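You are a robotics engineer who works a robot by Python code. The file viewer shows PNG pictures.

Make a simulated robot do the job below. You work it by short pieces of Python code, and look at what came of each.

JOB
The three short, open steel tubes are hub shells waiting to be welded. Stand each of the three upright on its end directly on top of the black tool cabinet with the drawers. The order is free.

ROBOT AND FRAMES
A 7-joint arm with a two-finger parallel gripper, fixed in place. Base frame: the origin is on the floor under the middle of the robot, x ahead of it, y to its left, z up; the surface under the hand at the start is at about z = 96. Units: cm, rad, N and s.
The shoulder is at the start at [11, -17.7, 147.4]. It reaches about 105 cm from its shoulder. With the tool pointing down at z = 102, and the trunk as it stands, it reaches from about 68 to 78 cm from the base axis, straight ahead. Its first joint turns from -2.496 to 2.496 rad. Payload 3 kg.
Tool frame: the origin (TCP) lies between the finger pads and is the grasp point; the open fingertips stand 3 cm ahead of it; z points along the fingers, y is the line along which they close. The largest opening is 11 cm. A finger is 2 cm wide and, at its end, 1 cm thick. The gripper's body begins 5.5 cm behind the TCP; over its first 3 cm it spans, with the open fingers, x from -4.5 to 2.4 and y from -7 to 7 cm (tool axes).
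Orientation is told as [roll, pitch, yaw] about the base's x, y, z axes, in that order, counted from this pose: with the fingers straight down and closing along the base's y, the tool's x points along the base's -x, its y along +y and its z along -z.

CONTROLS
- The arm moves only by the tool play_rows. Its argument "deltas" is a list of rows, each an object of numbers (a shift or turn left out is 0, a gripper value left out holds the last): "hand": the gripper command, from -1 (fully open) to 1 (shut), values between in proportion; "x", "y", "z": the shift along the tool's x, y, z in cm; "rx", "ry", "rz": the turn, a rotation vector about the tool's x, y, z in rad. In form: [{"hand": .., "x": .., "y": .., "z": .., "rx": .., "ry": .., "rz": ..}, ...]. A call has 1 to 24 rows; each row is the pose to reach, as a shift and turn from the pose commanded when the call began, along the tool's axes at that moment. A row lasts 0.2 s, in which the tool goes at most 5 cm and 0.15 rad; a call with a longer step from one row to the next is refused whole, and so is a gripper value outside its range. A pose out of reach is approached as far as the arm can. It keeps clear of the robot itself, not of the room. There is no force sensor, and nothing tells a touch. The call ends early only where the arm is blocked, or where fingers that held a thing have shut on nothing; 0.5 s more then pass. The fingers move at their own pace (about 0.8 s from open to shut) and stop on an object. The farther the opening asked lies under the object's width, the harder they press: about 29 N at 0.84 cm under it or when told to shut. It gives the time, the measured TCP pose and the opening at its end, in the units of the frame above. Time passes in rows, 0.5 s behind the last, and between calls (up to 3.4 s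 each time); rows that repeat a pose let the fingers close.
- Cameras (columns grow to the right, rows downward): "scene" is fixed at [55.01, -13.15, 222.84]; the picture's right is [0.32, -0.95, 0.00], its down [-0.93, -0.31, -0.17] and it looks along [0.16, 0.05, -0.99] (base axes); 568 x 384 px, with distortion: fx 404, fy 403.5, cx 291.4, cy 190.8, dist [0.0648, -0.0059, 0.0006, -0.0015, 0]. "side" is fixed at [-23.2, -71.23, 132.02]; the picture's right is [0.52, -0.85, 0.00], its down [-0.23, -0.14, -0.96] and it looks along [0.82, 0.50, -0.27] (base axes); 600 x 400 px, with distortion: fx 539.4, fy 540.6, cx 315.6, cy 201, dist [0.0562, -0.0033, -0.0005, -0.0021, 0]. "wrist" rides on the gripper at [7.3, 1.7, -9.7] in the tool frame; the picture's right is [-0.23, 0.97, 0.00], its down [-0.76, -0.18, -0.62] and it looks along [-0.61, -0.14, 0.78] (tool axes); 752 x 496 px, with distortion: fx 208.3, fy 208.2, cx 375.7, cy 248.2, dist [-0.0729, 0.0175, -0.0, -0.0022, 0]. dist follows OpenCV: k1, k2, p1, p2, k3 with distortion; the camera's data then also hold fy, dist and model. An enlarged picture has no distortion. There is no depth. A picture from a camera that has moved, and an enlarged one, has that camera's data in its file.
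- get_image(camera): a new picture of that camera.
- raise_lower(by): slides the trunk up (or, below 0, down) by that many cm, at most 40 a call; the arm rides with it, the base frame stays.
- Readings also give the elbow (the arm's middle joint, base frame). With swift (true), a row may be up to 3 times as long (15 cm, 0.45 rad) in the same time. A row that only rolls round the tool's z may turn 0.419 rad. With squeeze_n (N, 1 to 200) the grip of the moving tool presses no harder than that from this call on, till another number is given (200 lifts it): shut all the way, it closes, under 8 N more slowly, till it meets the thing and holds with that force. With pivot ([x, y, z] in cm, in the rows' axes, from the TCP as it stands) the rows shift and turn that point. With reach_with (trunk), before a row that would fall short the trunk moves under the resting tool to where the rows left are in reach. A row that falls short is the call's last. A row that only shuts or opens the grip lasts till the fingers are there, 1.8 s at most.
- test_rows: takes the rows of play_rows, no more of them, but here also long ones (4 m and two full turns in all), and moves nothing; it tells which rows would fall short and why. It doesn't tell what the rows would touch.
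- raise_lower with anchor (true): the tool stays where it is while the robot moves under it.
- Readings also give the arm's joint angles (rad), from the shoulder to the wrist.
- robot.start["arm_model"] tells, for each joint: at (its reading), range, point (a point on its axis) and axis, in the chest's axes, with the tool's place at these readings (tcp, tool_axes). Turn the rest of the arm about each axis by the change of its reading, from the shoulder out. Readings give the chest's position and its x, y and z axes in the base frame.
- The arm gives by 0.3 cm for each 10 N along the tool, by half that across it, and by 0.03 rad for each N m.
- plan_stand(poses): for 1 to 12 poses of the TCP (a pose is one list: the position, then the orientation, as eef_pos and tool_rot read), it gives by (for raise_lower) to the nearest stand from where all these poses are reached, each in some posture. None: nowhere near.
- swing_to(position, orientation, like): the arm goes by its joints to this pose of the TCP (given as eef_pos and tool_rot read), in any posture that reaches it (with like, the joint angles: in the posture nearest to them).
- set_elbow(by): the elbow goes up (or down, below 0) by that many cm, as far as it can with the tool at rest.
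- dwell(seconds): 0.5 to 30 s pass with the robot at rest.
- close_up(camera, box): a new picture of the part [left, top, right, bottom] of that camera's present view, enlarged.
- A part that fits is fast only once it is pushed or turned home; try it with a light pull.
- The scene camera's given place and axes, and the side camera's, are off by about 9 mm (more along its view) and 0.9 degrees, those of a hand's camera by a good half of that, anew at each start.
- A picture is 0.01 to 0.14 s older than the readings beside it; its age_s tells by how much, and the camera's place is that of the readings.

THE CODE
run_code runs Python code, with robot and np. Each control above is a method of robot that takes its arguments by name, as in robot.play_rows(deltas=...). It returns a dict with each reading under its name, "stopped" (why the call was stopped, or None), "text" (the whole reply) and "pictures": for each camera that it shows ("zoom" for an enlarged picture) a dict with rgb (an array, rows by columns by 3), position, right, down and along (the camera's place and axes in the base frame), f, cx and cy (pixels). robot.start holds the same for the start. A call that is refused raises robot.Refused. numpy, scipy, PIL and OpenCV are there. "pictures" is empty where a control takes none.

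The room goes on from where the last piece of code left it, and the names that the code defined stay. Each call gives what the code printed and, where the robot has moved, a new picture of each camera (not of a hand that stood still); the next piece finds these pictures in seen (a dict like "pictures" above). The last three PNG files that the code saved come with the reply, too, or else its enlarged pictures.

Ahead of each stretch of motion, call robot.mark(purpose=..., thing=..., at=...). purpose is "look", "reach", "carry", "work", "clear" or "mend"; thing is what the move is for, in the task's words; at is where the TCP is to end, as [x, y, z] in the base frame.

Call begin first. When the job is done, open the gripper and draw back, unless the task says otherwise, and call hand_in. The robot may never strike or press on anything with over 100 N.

Request:
begin()

```text
The code runs in /workdir/runs/start0.
clock: 0.0
eef_pos: [76.12, 3.96, 121.47]
tool_rot: [0.002, 0.001, -0.001]
grip_width: 10.99
joint angles: [-0.103, 0.628, -0.143, 0.014, 0.096, -0.644, 0.412]
elbow: [55.96, -4.88, 143.99]
trunk travel left (down, up): [-78.1, 10.9]
chest position: [0.4, -0.04, 138.86]
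chest axes: [[1.0, -0.0004, -0.0025], [0.0004, 1.0, 0.0007], [0.0025, -0.0007, 1.0]]
at 0 s; pictures: scene, wrist, side
```

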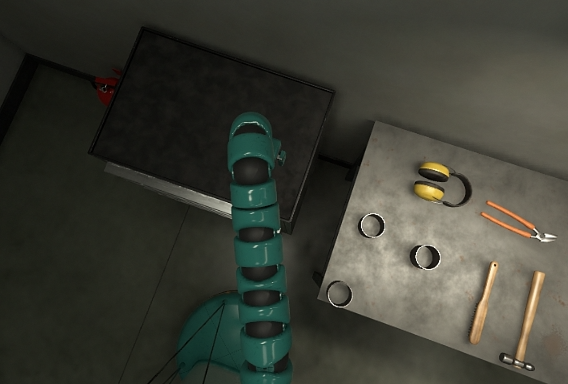

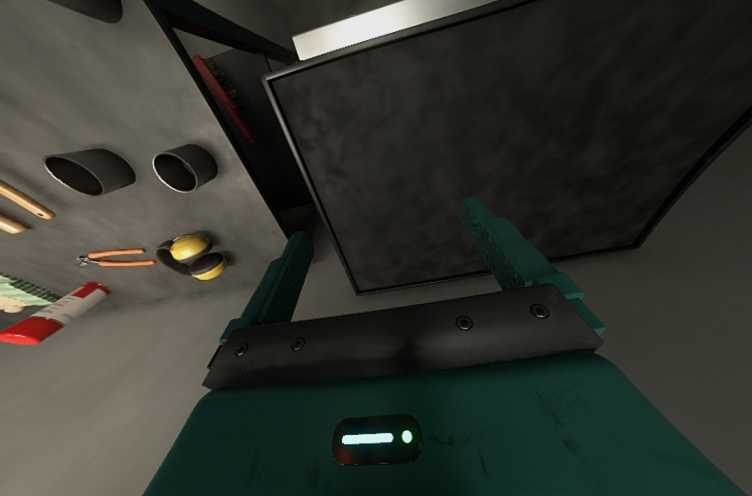

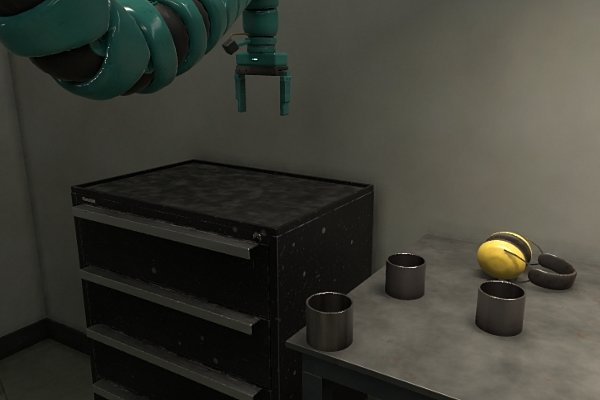

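```python
print(robot.start.keys())
print(robot.start['arm_model'])
for k,v in robot.start['pictures'].items():
    print(k,{a:b for a,b in v.items() if a!='rgb'})
from PIL import Image
Z={}
Z['sc']=robot.close_up(camera='scene',box=[310,195,460,320])['pictures']['zoom']
Z['si']=robot.close_up(camera='side',box=[285,230,545,370])['pictures']['zoom']
for k,v in Z.items():
    print(k,v['rgb'].shape,{a:b for a,b in v.items() if a!='rgb'})
    Image.fromarray(v['rgb']).save(k+'.png')
```

```text
dict_keys(['stopped', 'text', 'clock', 'eef_pos', 'tool_rot', 'grip_width', 'joint angles', 'elbow', 'trunk travel left (down, up)', 'chest position', 'chest axes', 'pictures', 'arm_model'])
{'at': [-0.10332, 0.62902, -0.14382, 0.01466, 0.09529, -0.64333, 0.4126], 'range': [[-2.46091, 2.46091], [-0.41888, 0.64577], [-0.62832, 0.62832], [-0.29671, 0.64577], [-2.86234, 2.86234], [-0.68068, 0.68068], [-3.00197, 3.00197]], 'point': [[10.64, -17.62, 8.55], [20.66, -16.59, -7.2], [32.8, -14.39, -3.14], [55.46, -4.6, 5.22], [61.04, -2.16, 7.54], [75.44, 4.12, 2.64], [75.46, 4.12, -3.36]], 'axis': [[0.0025, -0.0007, -1.0], [0.3095, -2.984, 0.0029], [0.6235, 0.0628, -1.8993], [1.4681, -3.7034, 0.3594], [0.8567, 0.3741, 0.3551], [1.1994, -2.7498, 0.0029], [0.0039, 0.0006, -1.0]], 'slides': [False, False, False, False, False, False, False], 'tcp': [75.52, 4.13, -16.86], 'tool_axes': [[-1.0, 0.0013, -0.0039], [0.0013, 1.0, 0.0006], [0.0039, 0.0006, -1.0]]}
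scene {'position': array([ 55.01, -13.15, 222.84]), 'right': array([ 0.3186, -0.9479,  0.    ]), 'down': array([-0.9343, -0.314 , -0.1686]), 'along': array([ 0.1598,  0.0537, -0.9857]), 'f': 404.0, 'cx': 291.4, 'cy': 190.8, 'fy': 403.5, 'dist': array([ 0.0648, -0.0059,  0.0006, -0.0015,  0.    ]), 'model': 'radial', 'age_s': 0.027}
wrist {'position': array([ 68.74,   5.67, 131.26]), 'right': array([0.2301, 0.9732, 0.0011]), 'down': array([ 0.7619, -0.1808,  0.622 ]), 'along': array([ 0.6055, -0.1422, -0.7831]), 'f': 208.3, 'cx': 375.7, 'cy': 248.2, 'fy': 208.2, 'dist': array([-0.0729,  0.0175, -0.    , -0.0022,  0.    ]), 'model': 'radial', 'age_s': 0.051}
side {'position': array([-23.2 , -71.23, 132.02]), 'right': array([ 0.5227, -0.8525,  0.    ]), 'down': array([-0.2291, -0.1404, -0.9632]), 'along': array([ 0.8212,  0.5034, -0.2687]), 'f': 539.4, 'cx': 315.6, 'cy': 201.0, 'fy': 540.6, 'dist': array([ 0.0562, -0.0033, -0.0005, -0.0021,  0.    ]), 'model': 'radial', 'age_s': 0.049}
sc (383, 568, 3) {'position': array([ 55.01, -13.15, 222.84]), 'right': array([ 0.3186, -0.9479,  0.    ]), 'down': array([-0.9343, -0.314 , -0.1686]), 'along': array([ 0.1598,  0.0537, -0.9857]), 'f': 1244.5, 'cx': -1.9, 'cy': -12.9, 'age_s': 0.027}
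si (396, 600, 3) {'position': array([-23.2 , -71.23, 132.02]), 'right': array([ 0.5227, -0.8525,  0.    ]), 'down': array([-0.2291, -0.1404, -0.9632]), 'along': array([ 0.8212,  0.5034, -0.2687]), 'f': 1253.1, 'cx': 70.8, 'cy': -30.4, 'age_s': 0.049}
at 0 s; pictures: sc.png, si.png
```

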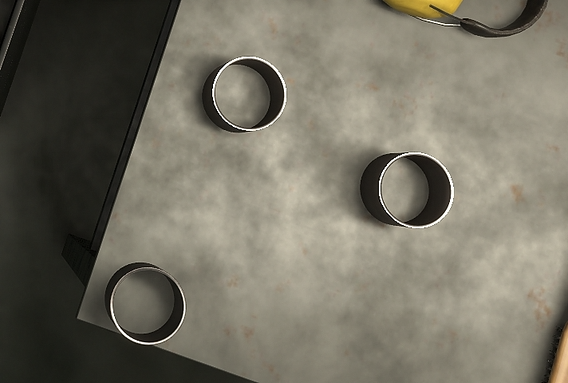

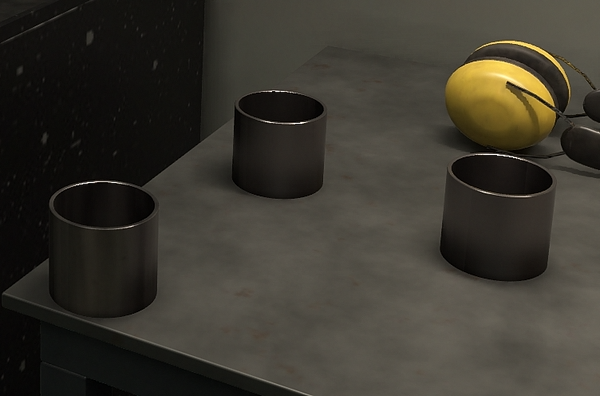

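```python
import cv2
def Kmat(c): return np.array([[c['f'],0,c['cx']],[0,c.get('fy',c['f']),c['cy']],[0,0,1.]])
def Rm(c): return np.array([c['right'],c['down'],c['along']],float)
def ray(c,uv):
    d=c.get('dist',None)
    if d is None: d=np.zeros(5)
    p=cv2.undistortPointsIter(np.array([[uv]],float),Kmat(c),np.array(d,float),None,None,(3,100,1e-9))[0,0]
    v=Rm(c).T@np.array([p[0],p[1],1]); return np.array(c['position'],float),v/np.linalg.norm(v)
def proj(c,P):
    P=np.atleast_2d(np.array(P,float)); q=(P-c['position'])@Rm(c).T
    d=c.get('dist',None)
    if d is None: d=np.zeros(5)
    return cv2.projectPoints(q,np.zeros(3),np.zeros(3),Kmat(c),np.array(d,float))[0][:,0]
def tri(obs):
    A=np.zeros((3,3));b=np.zeros(3);rs=[ray(c,u) for c,u in obs]
    for o,v in rs:
        M=np.eye(3)-np.outer(v,v);A+=M;b+=M@o
    P=np.linalg.solve(A,b)
    return P.round(2),[round(float(np.linalg.norm(np.cross(P-o,v))),2) for o,v in rs]
def onz(c,uv,z):
    o,v=ray(c,uv); return (o+v*(z-o[2])/v[2]).round(2)
S0=robot.start['pictures']; sc,si,wr=S0['scene'],S0['side'],S0['wrist']
for n,a,b,w in [('A',(148,306),(104,204),None),('B',(250,94),(280.5,106),(173,172)),('C',(416,190),(501,174),(73,175))]:
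    print(n,tri([(Z['sc'],a),(Z['si'],b)]))
    if w: print('  ',tri([(Z['sc'],a),(Z['si'],b),(wr,w)]))
print('tablecorner',tri([(Z['sc'],(78,317)),(Z['si'],(2,294))]))
for n,a,b,w in [('nearleft',(89,153),(71,186),None),('farleft',(142,27),(193,160),(637,247)),('farright',(335,91),(374,185),(357,294)),('nearright',(292,222),(277,227),(264,77))]:
    print(n,tri([(sc,a),(si,b)]))
    if w: print('  ',tri([(sc,a),(si,b),(wr,w)]))
Z['cab']=robot.close_up(camera='side',box=[50,130,400,360])['pictures']['zoom']
Z['cab2']=robot.close_up(camera='scene',box=[60,10,380,240])['pictures']['zoom']
Z['w']=robot.close_up(camera='wrist',box=[0,0,376,300])['pictures']['zoom']
def sv(v,n,g=0.6,s=1):
    im=(255*(v['rgb']/255.)**g).astype(np.uint8)
    if s!=1: im=cv2.resize(im,None,fx=s,fy=s,interpolation=cv2.INTER_CUBIC)
    Image.fromarray(im).save(n+'.png')
for k in ['cab','cab2','w']: sv(Z[k],k,0.55,1.5)
```

```text
A (array([ 49.32, -30.51,  91.24]), [0.78, 0.78])
B (array([ 73.6 , -34.17,  91.4 ]), [0.75, 0.75])
   (array([ 72.42, -34.51,  92.29]), [1.39, 0.82, 1.05])
C (array([ 69.69, -53.64,  91.2 ]), [0.54, 0.54])
   (array([ 68.36, -53.75,  92.33]), [1.39, 0.78, 1.17])
tablecorner (array([ 45.32, -24.48,  84.07]), [1.04, 1.04])
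nearleft (array([65.75, 59.7 , 95.77]), [1.26, 1.26])
farleft (array([112.23,  60.24,  95.26]), [1.04, 1.04])
   (array([111.78,  60.35,  95.19]), [1.44, 0.67, 0.86])
farright (array([111.82,  -8.62,  95.57]), [0.71, 0.71])
   (array([111.25,  -8.96,  95.57]), [0.91, 0.77, 0.73])
nearright (array([65.49, -8.67, 96.18]), [1.16, 1.16])
   (array([64.74, -8.7 , 96.46]), [1.68, 0.75, 0.99])
at 0 s; pictures: cab.png, cab2.png, w.png
```

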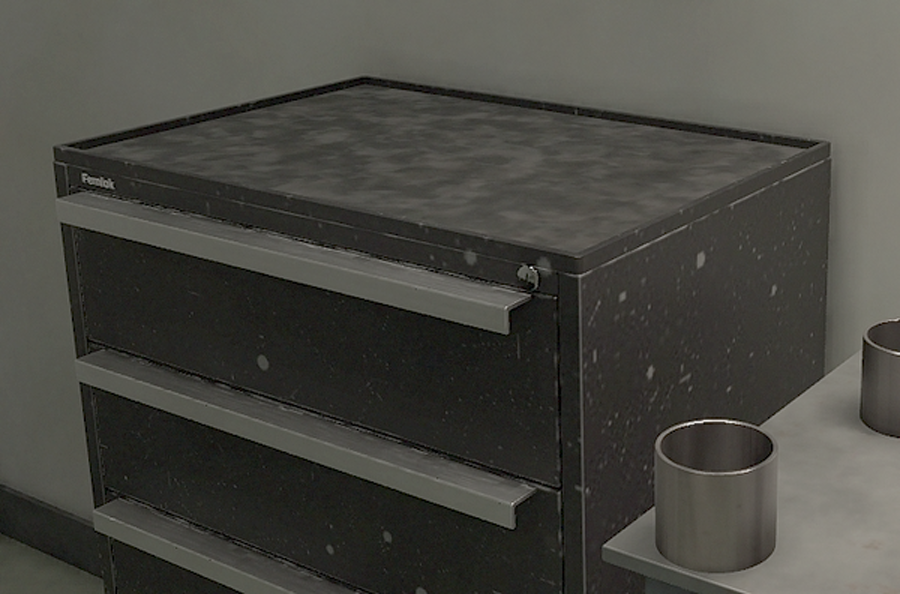

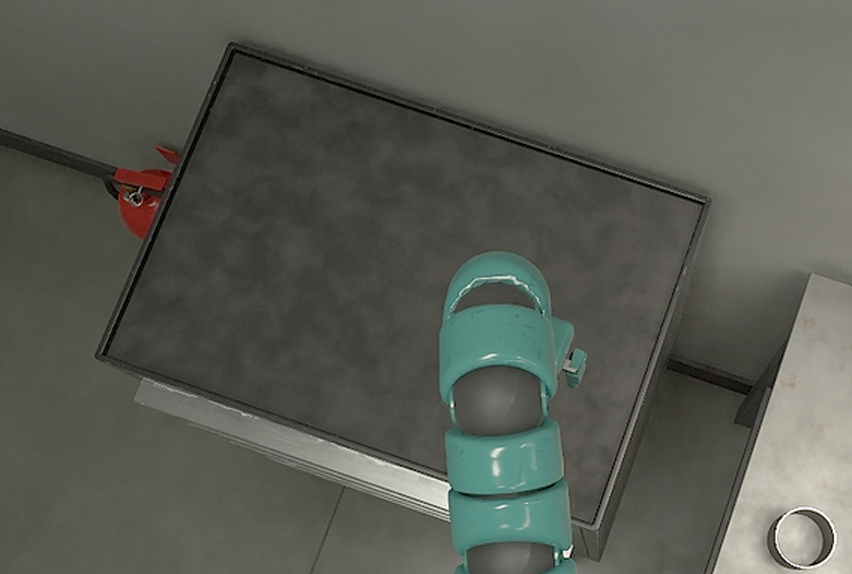

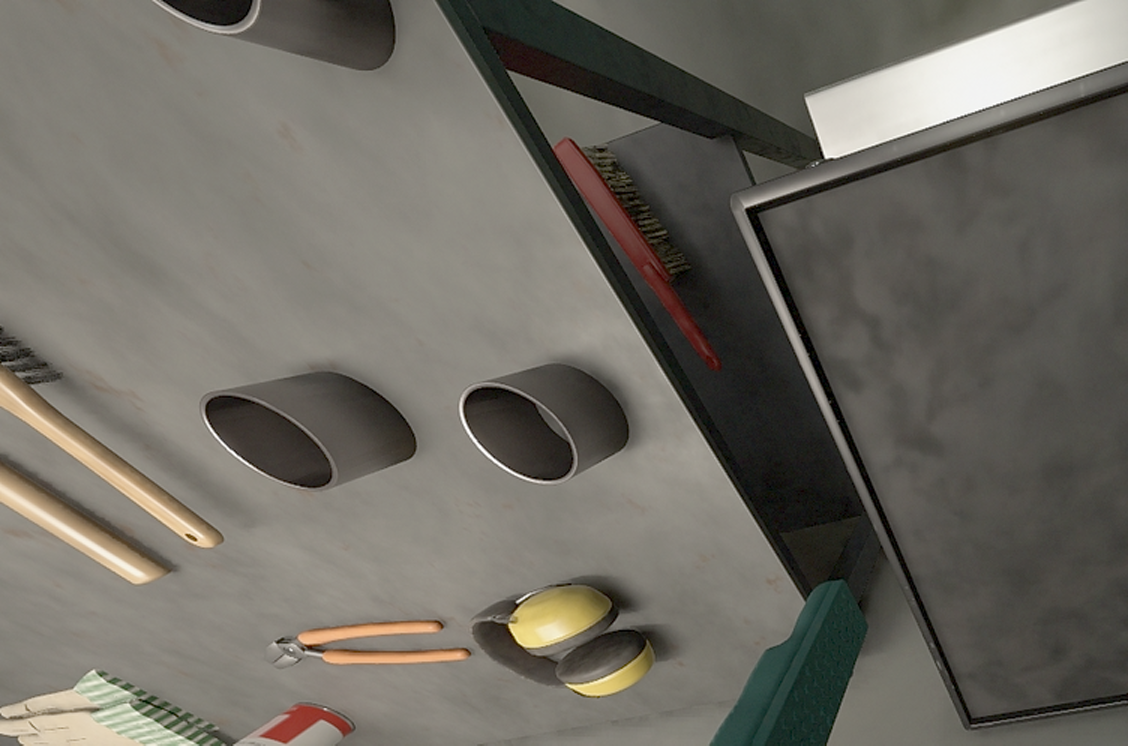

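```python
T={'A':np.array([49,-30.5]),'B':np.array([73,-34.4]),'C':np.array([69,-53.7])}
def ps(poses):
    r=robot.plan_stand(poses=poses); return r['text']
for k,p in T.items():
    print(k,ps([[*map(float,p),88,0,0,0],[*map(float,p),108,0,0,0]]))
for p in [(76,1),(76,14),(76,27),(88,1),(88,14)]:
    print(p,ps([[*p,99,0,0,0],[*p,108,0,0,0]]))
allp=[[*map(float,p),z,0,0,0] for p in T.values() for z in (88,108)]+[[*p,z,0,0,0] for p in [(76,1),(76,14),(76,27)] for z in (99,110)]
r=robot.plan_stand(poses=allp);print(r)
```

```text
A by: None
B by: -10.0
C by: -10.0
(76, 1) by: -10.0
(76, 14) by: None
(76, 27) by: None
(88, 1) by: None
(88, 14) by: None
{'stopped': None, 'text': 'by: None', 'by': None, 'pictures': {}}
at 0 s; pictures: scene, wrist, side
```

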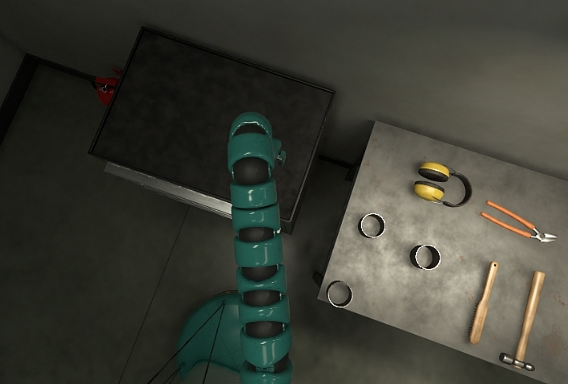

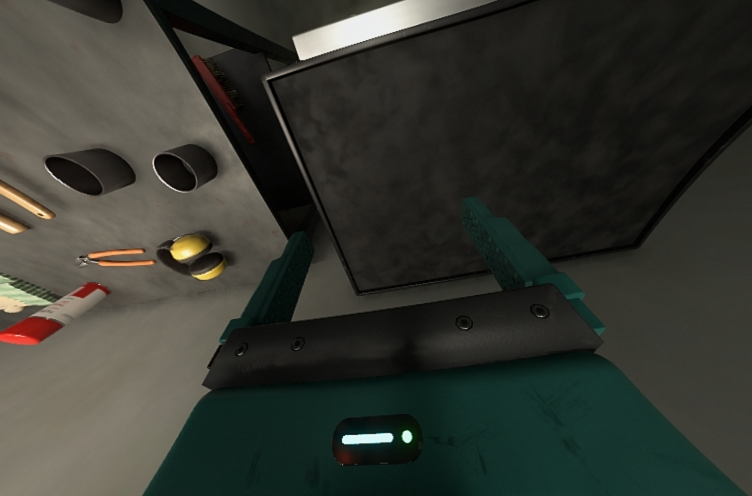

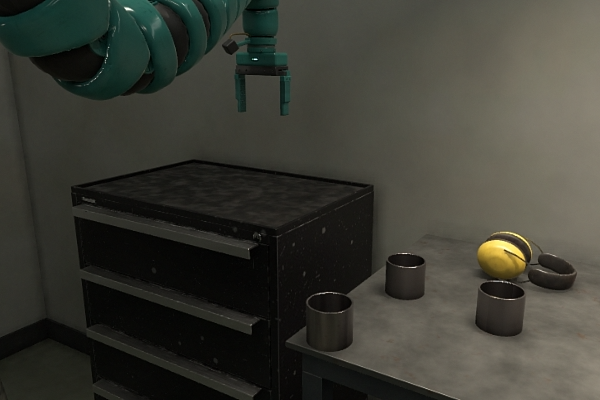

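```python
Z['g']=robot.close_up(camera='side',box=[190,25,340,125])['pictures']['zoom']
Z['wf']=robot.close_up(camera='wrist',box=[200,150,620,400])['pictures']['zoom']
Z['cabc']=robot.close_up(camera='side',box=[250,160,390,250])['pictures']['zoom']
for k in ['g','wf','cabc']:
    sv(Z[k],k,0.55,1.5); print(k,Z[k]['rgb'].shape)
print(proj(Z['g'],[[76.12,3.96-5.5,118.47],[76.12,3.96+5.5,118.47]])*1.5)
print(proj(Z['wf'],[[76.12,3.96-5.5,118.47],[76.12,3.96+5.5,118.47]])*1.5)
```

```text
g (396, 600, 3)
wf (497, 752, 3)
cabc (396, 600, 3)
[[549.58984631 521.86585674]
 [317.69894146 505.24801018]]
[[286.46789141 265.81649963]
 [663.76660558 188.16360919]]
at 0 s; pictures: g.png, wf.png, cabc.png
```

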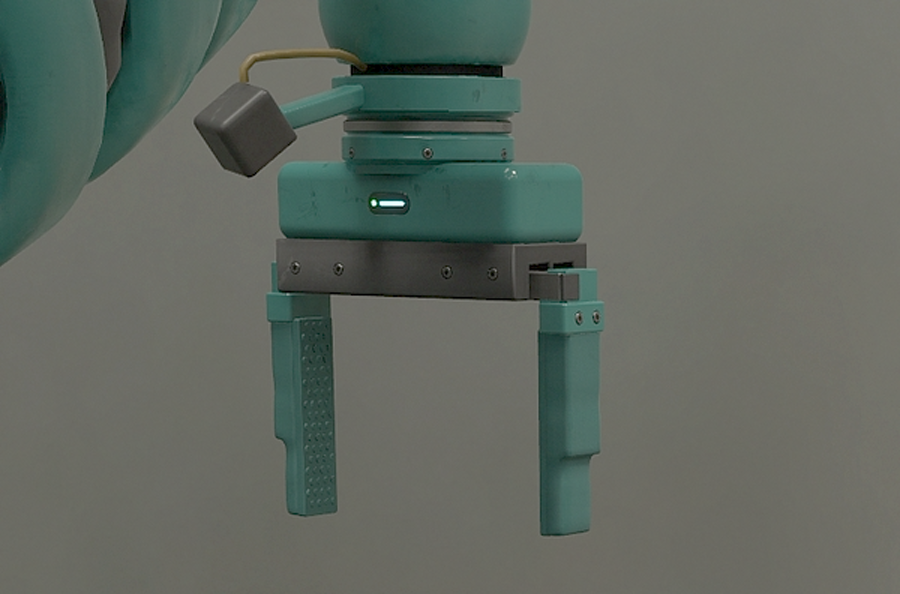

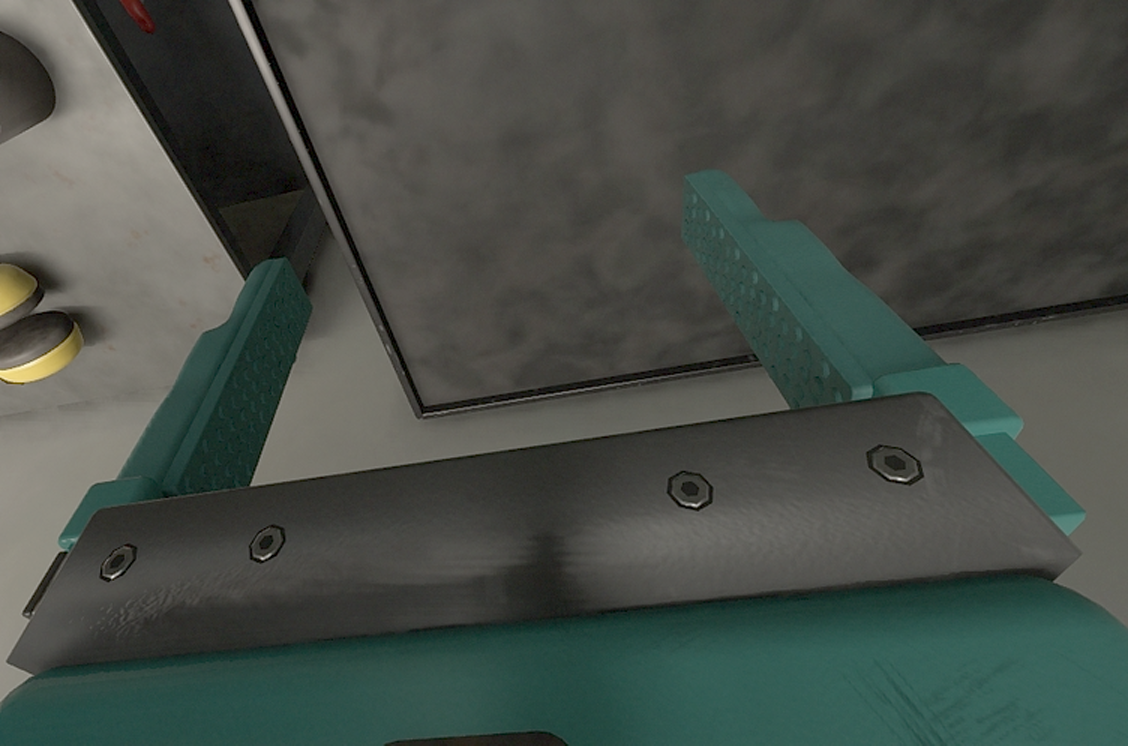

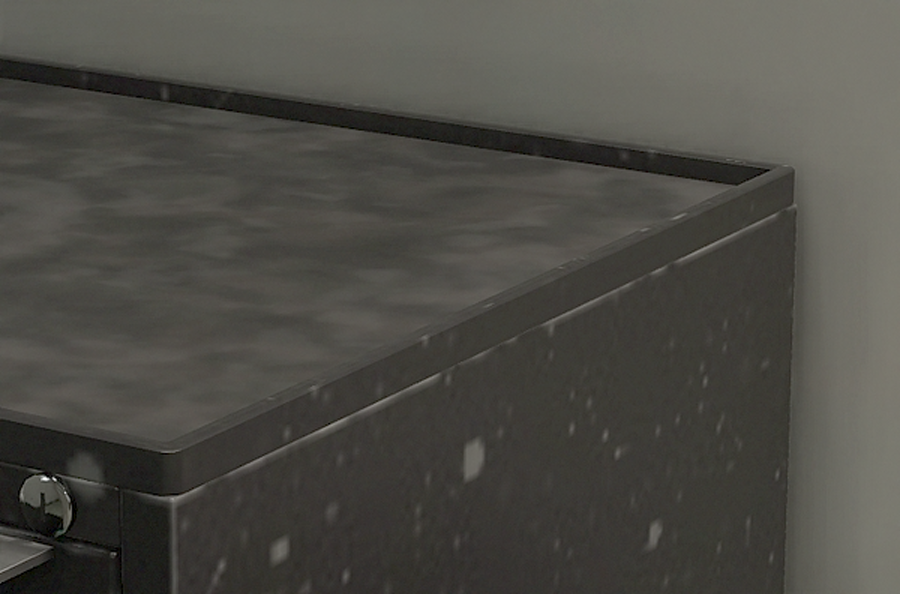

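```python
from scipy.spatial.transform import Rotation as Ro
from scipy.optimize import least_squares
AM=robot.start['arm_model']; q0=np.array(AM['at']); RNG=np.array(AM['range'])
def rx(a): c,s=np.cos(a),np.sin(a); return np.array([[1,0,0],[0,c,-s],[0,s,c]])
def ry(a): c,s=np.cos(a),np.sin(a); return np.array([[c,0,s],[0,1,0],[-s,0,c]])
def rz(a): c,s=np.cos(a),np.sin(a); return np.array([[c,-s,0],[s,c,0],[0,0,1]])
L=6.52; OFF7=[0.]
def fk(q,pts=False):
    # chest frame; local chain direction = -z
    p=np.array([10.64,-17.62,8.55]); R=rz(-q[0]); P=[p.copy()]
    def adv(d):
        nonlocal p
        p=p-R[:,2]*d; P.append(p.copy())
    adv(8.47)
    for i in range(3): R=R@ry(-q[1]); adv(L)
    for i in range(2): R=R@rx(-q[2]); adv(L)
    for i in range(4): R=R@ry(-q[3]); adv(L)
    R=R@rz(-q[4]); adv(5.9)
    for i in range(3): R=R@ry(-q[5]); adv(L if i<2 else 6.0)
    R=R@rz(-q[6]+OFF7[0]); adv(13.5)
    Rt=R@np.diag([-1,1,-1.])
    return (p,Rt,np.array(P)) if pts else (p,Rt)
p,R,P=fk(q0,True); print(P.round(2)); print(R.round(4)); print(AM['point'],AM['tcp'])
```

```text
[[ 1.064e+01 -1.762e+01  8.550e+00]
 [ 1.064e+01 -1.762e+01  8.000e-02]
 [ 1.446e+01 -1.722e+01 -5.190e+00]
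 [ 2.063e+01 -1.658e+01 -7.200e+00]
 [ 2.679e+01 -1.595e+01 -5.170e+00]
 [ 3.279e+01 -1.438e+01 -3.160e+00]
 [ 3.851e+01 -1.193e+01 -1.220e+00]
 [ 4.420e+01 -9.480e+00  8.200e-01]
 [ 4.986e+01 -7.040e+00  2.940e+00]
 [ 5.549e+01 -4.590e+00  5.160e+00]
 [ 6.108e+01 -2.160e+00  7.460e+00]
 [ 6.614e+01  5.000e-02  9.550e+00]
 [ 7.188e+01  2.550e+00  7.730e+00]
 [ 7.547e+01  4.120e+00  2.520e+00]
 [ 7.548e+01  4.130e+00 -3.480e+00]
 [ 7.550e+01  4.150e+00 -1.698e+01]]
[[-1.      0.0014  0.0016]
 [ 0.0014  1.      0.0015]
 [-0.0016  0.0015 -1.    ]]
[[10.64, -17.62, 8.55], [20.66, -16.59, -7.2], [32.8, -14.39, -3.14], [55.46, -4.6, 5.22], [61.04, -2.16, 7.54], [75.44, 4.12, 2.64], [75.46, 4.12, -3.36]] [75.52, 4.13, -16.86]
at 0 s; pictures: none, as the robot has not moved
```

```python
CH=np.array([0.4,-0.04,138.86]); SAG=np.array([0.2,-0.15,-0.45])
R0=np.diag([-1,1,-1.])
def Rtool(rpy): return rz(rpy[2])@ry(rpy[1])@rx(rpy[0])@R0
def rpy_of(R): return Ro.from_matrix(R@R0.T).as_euler('xyz')
def ik(P,R,tr,qs,w=0.0,marg=0.0):
    tgt=np.array(P,float)-CH-SAG-np.array([0,0,tr])
    def f(q):
        p,Rr=fk(q)
        return np.r_[p-tgt,30*Ro.from_matrix(Rr@R.T).as_rotvec(),w*(q-qs)]
    lo,hi=RNG[:,0]+marg,RNG[:,1]-marg
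    r=least_squares(f,np.clip(qs,lo+1e-4,hi-1e-4),bounds=(lo,hi),max_nfev=60)
    return r.x,np.linalg.norm(r.fun[:6])
# planar map
a=np.linspace(*RNG[1],120); b=np.linspace(*RNG[3],120)
img=np.full((900,700,3),255,np.uint8)
cols={-0.6:(255,0,0),-0.3:(255,150,0),0:(0,160,0),0.3:(0,0,255),0.6:(160,0,160)}
for lean,col in cols.items():
    m=np.zeros((900,700),np.uint8)
    for q1 in a:
        for q3 in b:
            q5=(lean-3*q1-4*q3)/3
            if abs(q5)>RNG[5,1]: continue
            p,_=fk([0,q1,0,q3,0,q5,0])
            r=p[0]-10.64; z=p[2]+138.86
            cv2.circle(m,(int(r*6+40),int((160-z)*6)),6,255,-1)
    cs,_=cv2.findContours(cv2.erode(m,np.ones((9,9),np.uint8)),cv2.RETR_EXTERNAL,cv2.CHAIN_APPROX_NONE)
    cv2.drawContours(img,cs,-1,col,2)
for r in range(0,110,10): cv2.line(img,(r*6+40,0),(r*6+40,900),(200,200,200),1); cv2.putText(img,str(r),(r*6+30,890),0,0.5,(0,0,0))
for z in range(20,160,10): cv2.line(img,(0,(160-z)*6),(700,(160-z)*6),(200,200,200),1); cv2.putText(img,str(z),(0,(160-z)*6),0,0.5,(0,0,0))
Image.fromarray(img).save('map.png')
for z in (88,95,100,108): print(z,ps([[49,-30.5,z,0,0,0]]))
```

```text
88 by: 0.0
95 by: 0.0
100 by: 10.0
108 by: None
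at 0 s; pictures: scene, wrist, side, map.png
```

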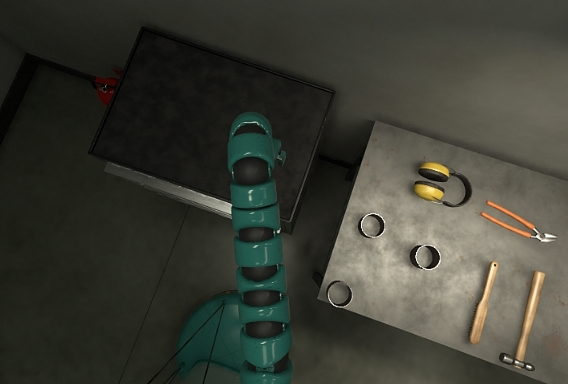

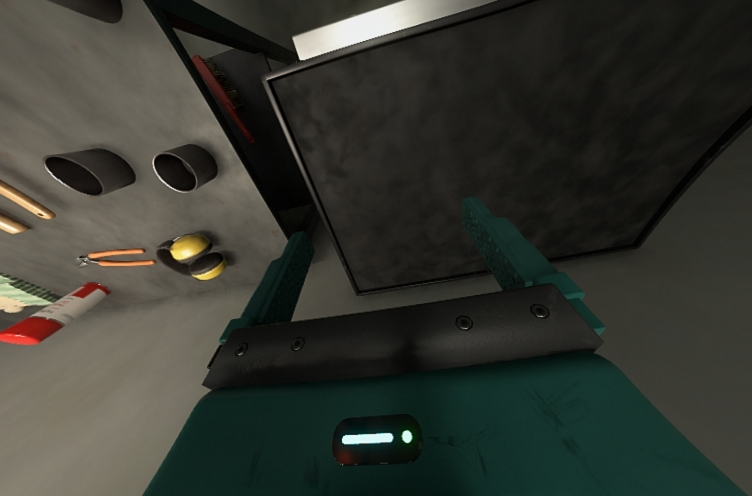

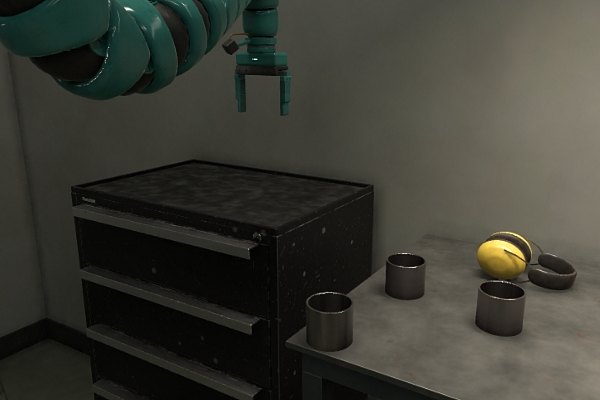

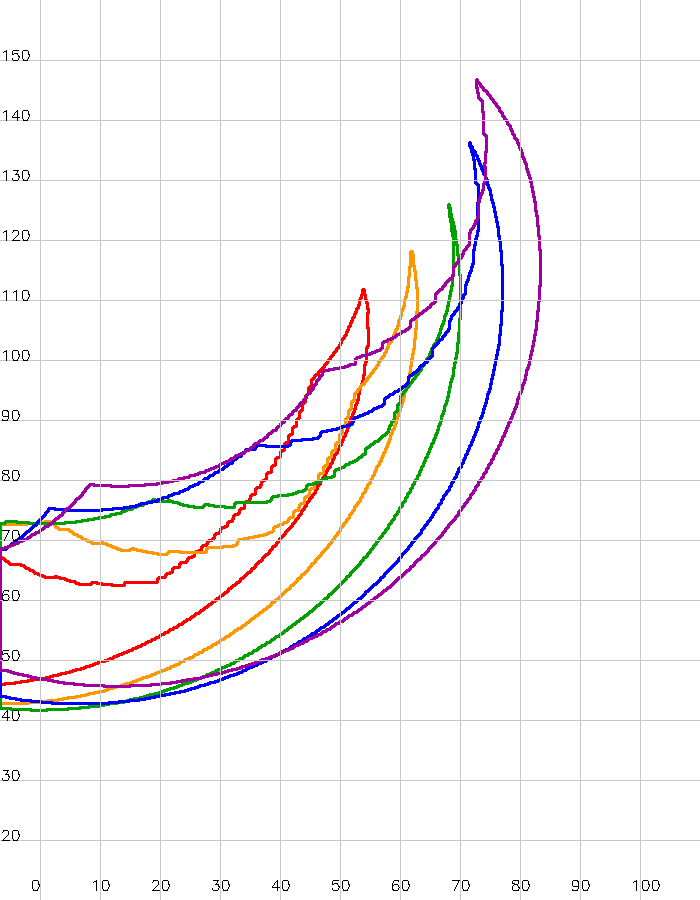

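```python
SH=np.array([11.,-17.7])
def az(p): return float(np.arctan2(p[1]-SH[1],p[0]-SH[0]))
from scipy.optimize import minimize
def best_margin(P,R,tr):
    tgt=np.array(P,float)-CH-SAG-np.array([0,0,tr]); best=(-9,None)
    mult=np.array([1,3,2,4,1,3,1])
    for s in (-0.3,0.05,0.3):
        qs=np.array([-az(P),0.35,s,0.1,0,-0.4,0]); q,e=ik(P,R,tr,qs)
        if e>0.05: continue
        def eq(x):
            p,Rr=fk(x[:7]); return np.r_[(p-tgt)/30,Ro.from_matrix(Rr@R.T).as_rotvec()]
        def ine(x): return np.r_[(x[:7]-RNG[:,0])*mult-x[7],(RNG[:,1]-x[:7])*mult-x[7]]
        r=minimize(lambda x:-x[7],np.r_[q,0],constraints=[{'type':'eq','fun':eq},{'type':'ineq','fun':ine}],method='SLSQP',options={'maxiter':40})
        if np.abs(eq(r.x)).max()<1e-3 and r.x[7]>best[0]: best=(r.x[7],r.x[:7])
    return best
keys={'A':(49,-30.5,89),'Aup':(52,-26,103),'mid':(59,-12,106),'B':(73,-34.4,89),'Bup':(73,-30,104),'C':(69,-53.7,89),'Cup':(69,-53,102),'P1':(74,24,100),'P2':(74,12,100),'P3':(74,0,100),'P3up':(72,-2,111)}
import time;t=time.time()
for lean in (0.35,0.5):
    for tr in (0,5,10):
        print(lean,tr,{k:round(float(best_margin(p,Rtool([0,-lean,az(p)]),tr)[0]),2) for k,p in keys.items()})
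print(time.time()-t, Rtool([0,-0.5,0]))
```

```text
0.35 0 {'A': 0.11, 'Aup': -9.0, 'mid': 0.05, 'B': 0.5, 'Bup': 0.16, 'C': 0.62, 'Cup': 0.3, 'P1': 0.64, 'P2': 0.41, 'P3': 0.28, 'P3up': 0.03}
0.35 5 {'A': 0.27, 'Aup': -9.0, 'mid': 0.12, 'B': 0.64, 'Bup': 0.26, 'C': 0.79, 'Cup': 0.41, 'P1': 0.65, 'P2': 0.52, 'P3': 0.39, 'P3up': 0.12}
0.35 10 {'A': 0.45, 'Aup': 0.08, 'mid': 0.19, 'B': 0.81, 'Bup': 0.36, 'C': 1.0, 'Cup': 0.53, 'P1': -9.0, 'P2': 0.65, 'P3': 0.51, 'P3up': 0.22}
0.5 0 {'A': 0.01, 'Aup': -9.0, 'mid': 0.07, 'B': 0.6, 'Bup': 0.26, 'C': 0.7, 'Cup': 0.38, 'P1': 0.68, 'P2': 0.46, 'P3': 0.37, 'P3up': 0.13}
0.5 5 {'A': 0.21, 'Aup': -9.0, 'mid': 0.12, 'B': 0.74, 'Bup': 0.36, 'C': 0.85, 'Cup': 0.48, 'P1': 0.81, 'P2': 0.58, 'P3': 0.48, 'P3up': 0.22}
0.5 10 {'A': 0.41, 'Aup': -9.0, 'mid': 0.2, 'B': 0.91, 'Bup': 0.46, 'C': 1.05, 'Cup': 0.6, 'P1': 0.87, 'P2': 0.71, 'P3': 0.6, 'P3up': 0.31}
6.976905822753906 [[-0.87758256  0.          0.47942554]
 [ 0.          1.          0.        ]
 [-0.47942554  0.         -0.87758256]]
at 0 s; pictures: none, as the robot has not moved
```

```python
def zoom(cam,uv,h):
    W,H={'scene':(568,384),'side':(600,400),'wrist':(752,496)}[cam]
    w=h*W/H
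    l=min(max(uv[0]-w/2,0),W-w); t=min(max(uv[1]-h/2,0),H-h)
    return robot.close_up(camera=cam,box=[float(l),float(t),float(l+w),float(t+h)])['pictures']['zoom']
def mosaic(vs,n,name,g=0.55):
    ims=[]
    for v in vs:
        im=np.zeros((400,600,3),np.uint8); a=(255*(v['rgb']/255.)**g).astype(np.uint8)[:400,:600]; im[:a.shape[0],:a.shape[1]]=a; ims.append(im)
    while len(ims)%n: ims.append(np.zeros_like(ims[0]))
    Image.fromarray(np.vstack([np.hstack(ims[i:i+n]) for i in range(0,len(ims),n)])).save(name+'.png')
for k,a,b in [('A',(339,293),(330,320)),('B',(372,225),(405,275)),('C',(426,257),(500,307))]:
    Z['sc'+k]=zoom('scene',a,64); Z['si'+k]=zoom('side',b,72)
mosaic([Z[a+k] for k in 'ABC' for a in ('sc','si')],2,'tubes')
for k,a,b in [('nl',(89,153),(71,186)),('fl',(142,27),(193,160)),('fr',(335,91),(374,185)),('nr',(292,222),(277,227))]:
    Z['sc'+k]=zoom('scene',a,64); Z['si'+k]=zoom('side',b,66)
mosaic([Z[a+k] for k in ('nl','fl') for a in ('sc','si')],2,'c1',0.45)
mosaic([Z[a+k] for k in ('fr','nr') for a in ('sc','si')],2,'c2',0.45)
Z['wB']=zoom('wrist',(185,168),90);Z['wC']=zoom('wrist',(90,172),90)
Z['wnr']=zoom('wrist',(264,77),83);Z['wfr']=zoom('wrist',(357,294),83);Z['wfl']=zoom('wrist',(637,247),83)
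```

```text
at 0 s; pictures: tubes.png, c1.png, c2.png
```

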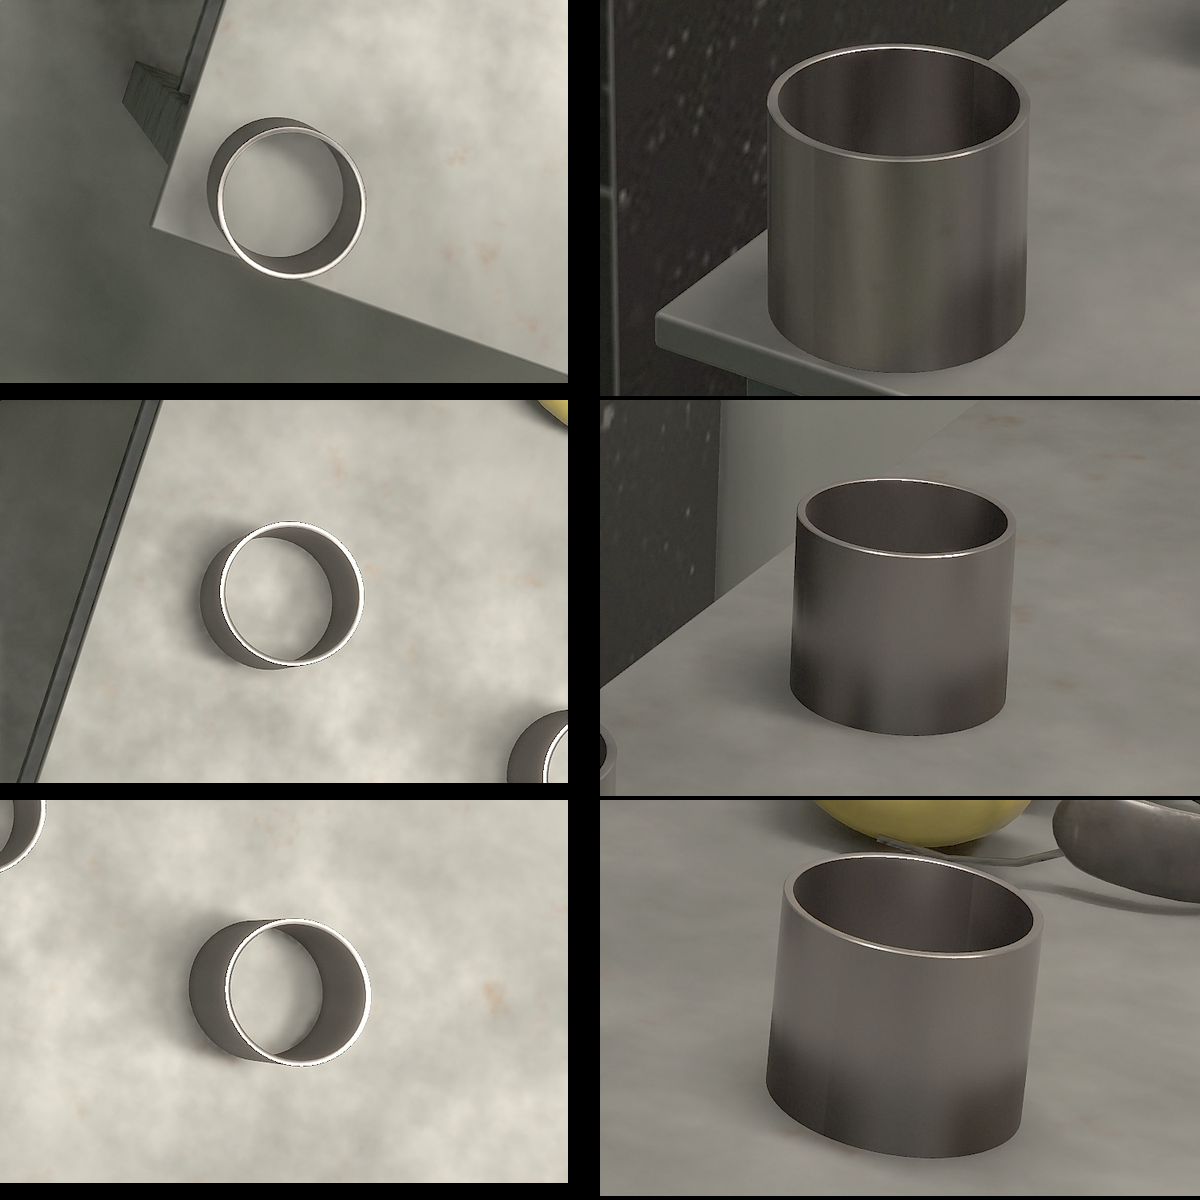

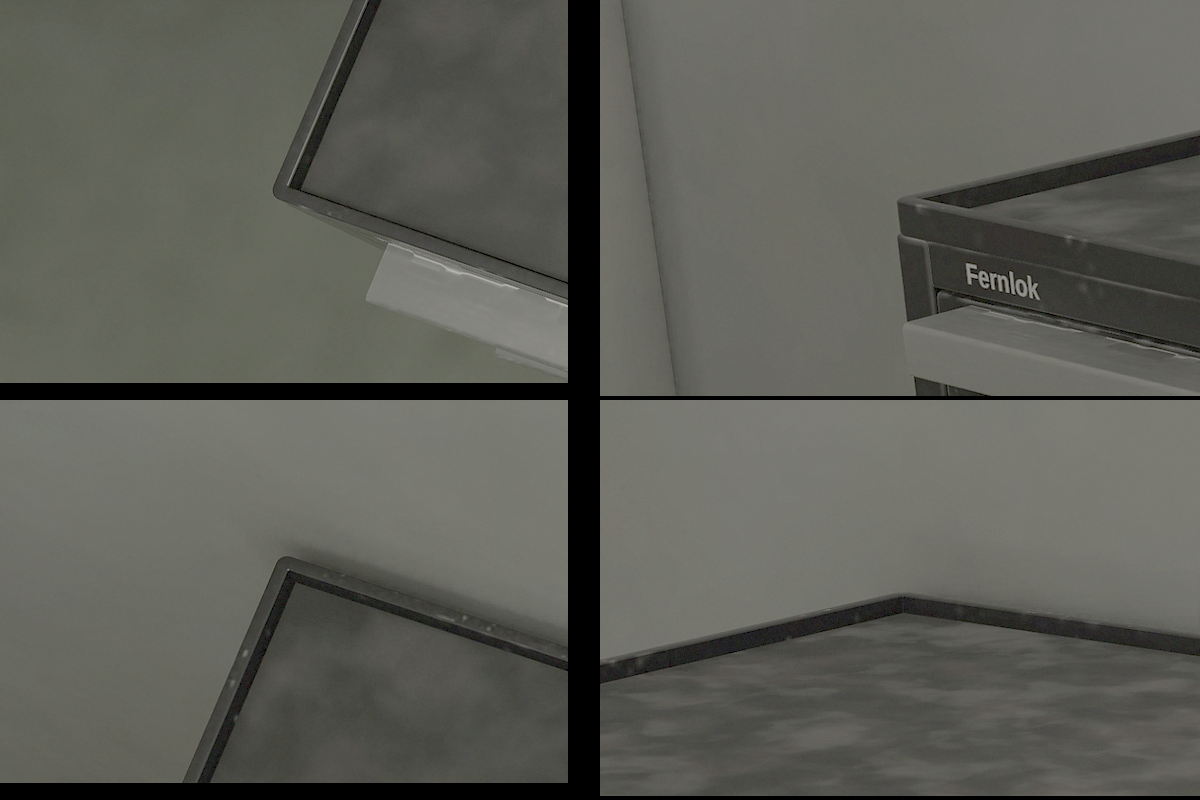

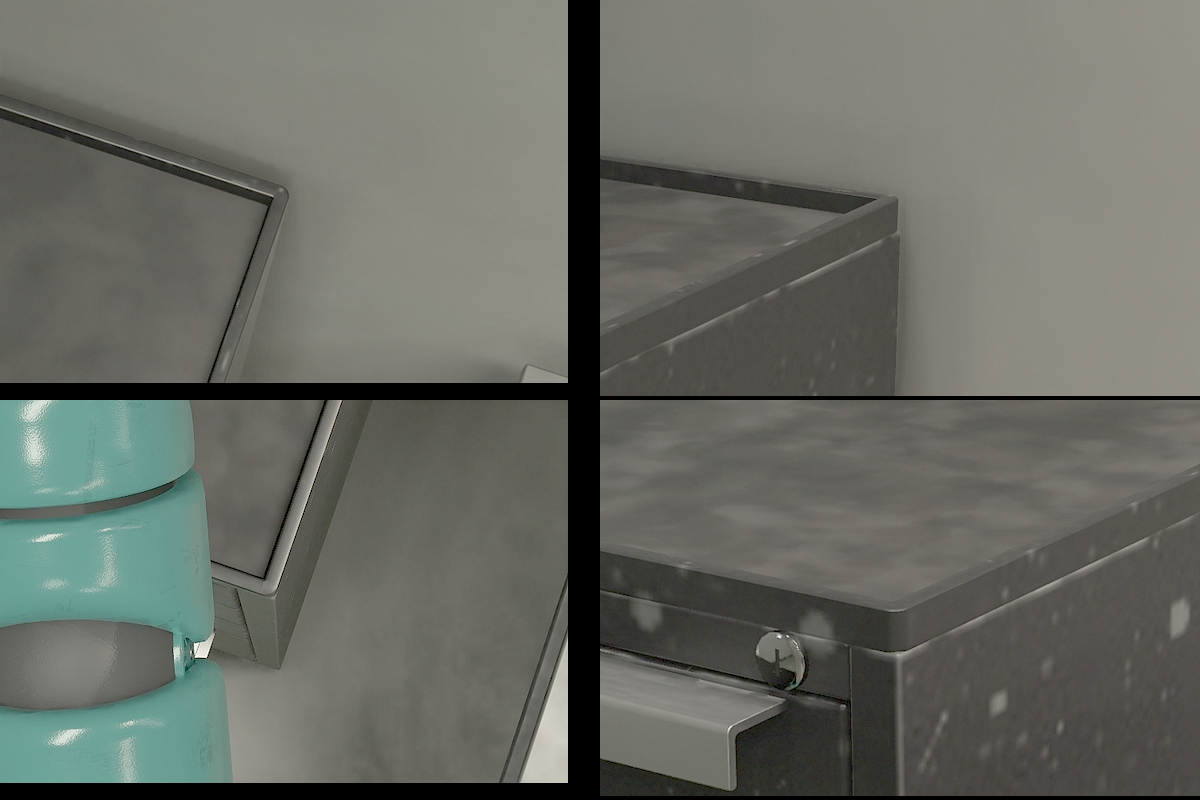

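```python
def mosw(vs,n,name,g=0.55):
    ims=[]
    for v in vs:
        im=np.zeros((500,750,3),np.uint8); a=(255*(v['rgb']/255.)**g).astype(np.uint8)[:500,:750]; im[:a.shape[0],:a.shape[1]]=a; ims.append(im)
    while len(ims)%n: ims.append(np.zeros_like(ims[0]))
    Image.fromarray(np.vstack([np.hstack(ims[i:i+n]) for i in range(0,len(ims),n)])).save(name+'.png')
Z['wfa']=zoom('wrist',(303,243),83);Z['wfb']=zoom('wrist',(472,210),83)
mosw([Z['wB'],Z['wC']],1,'w1');mosw([Z['wnr'],Z['wfr'],Z['wfl']],2,'w2',0.45);mosw([Z['wfa'],Z['wfb']],1,'w3',0.45)
```

```text
at 0 s; pictures: w1.png, w2.png, w3.png
```

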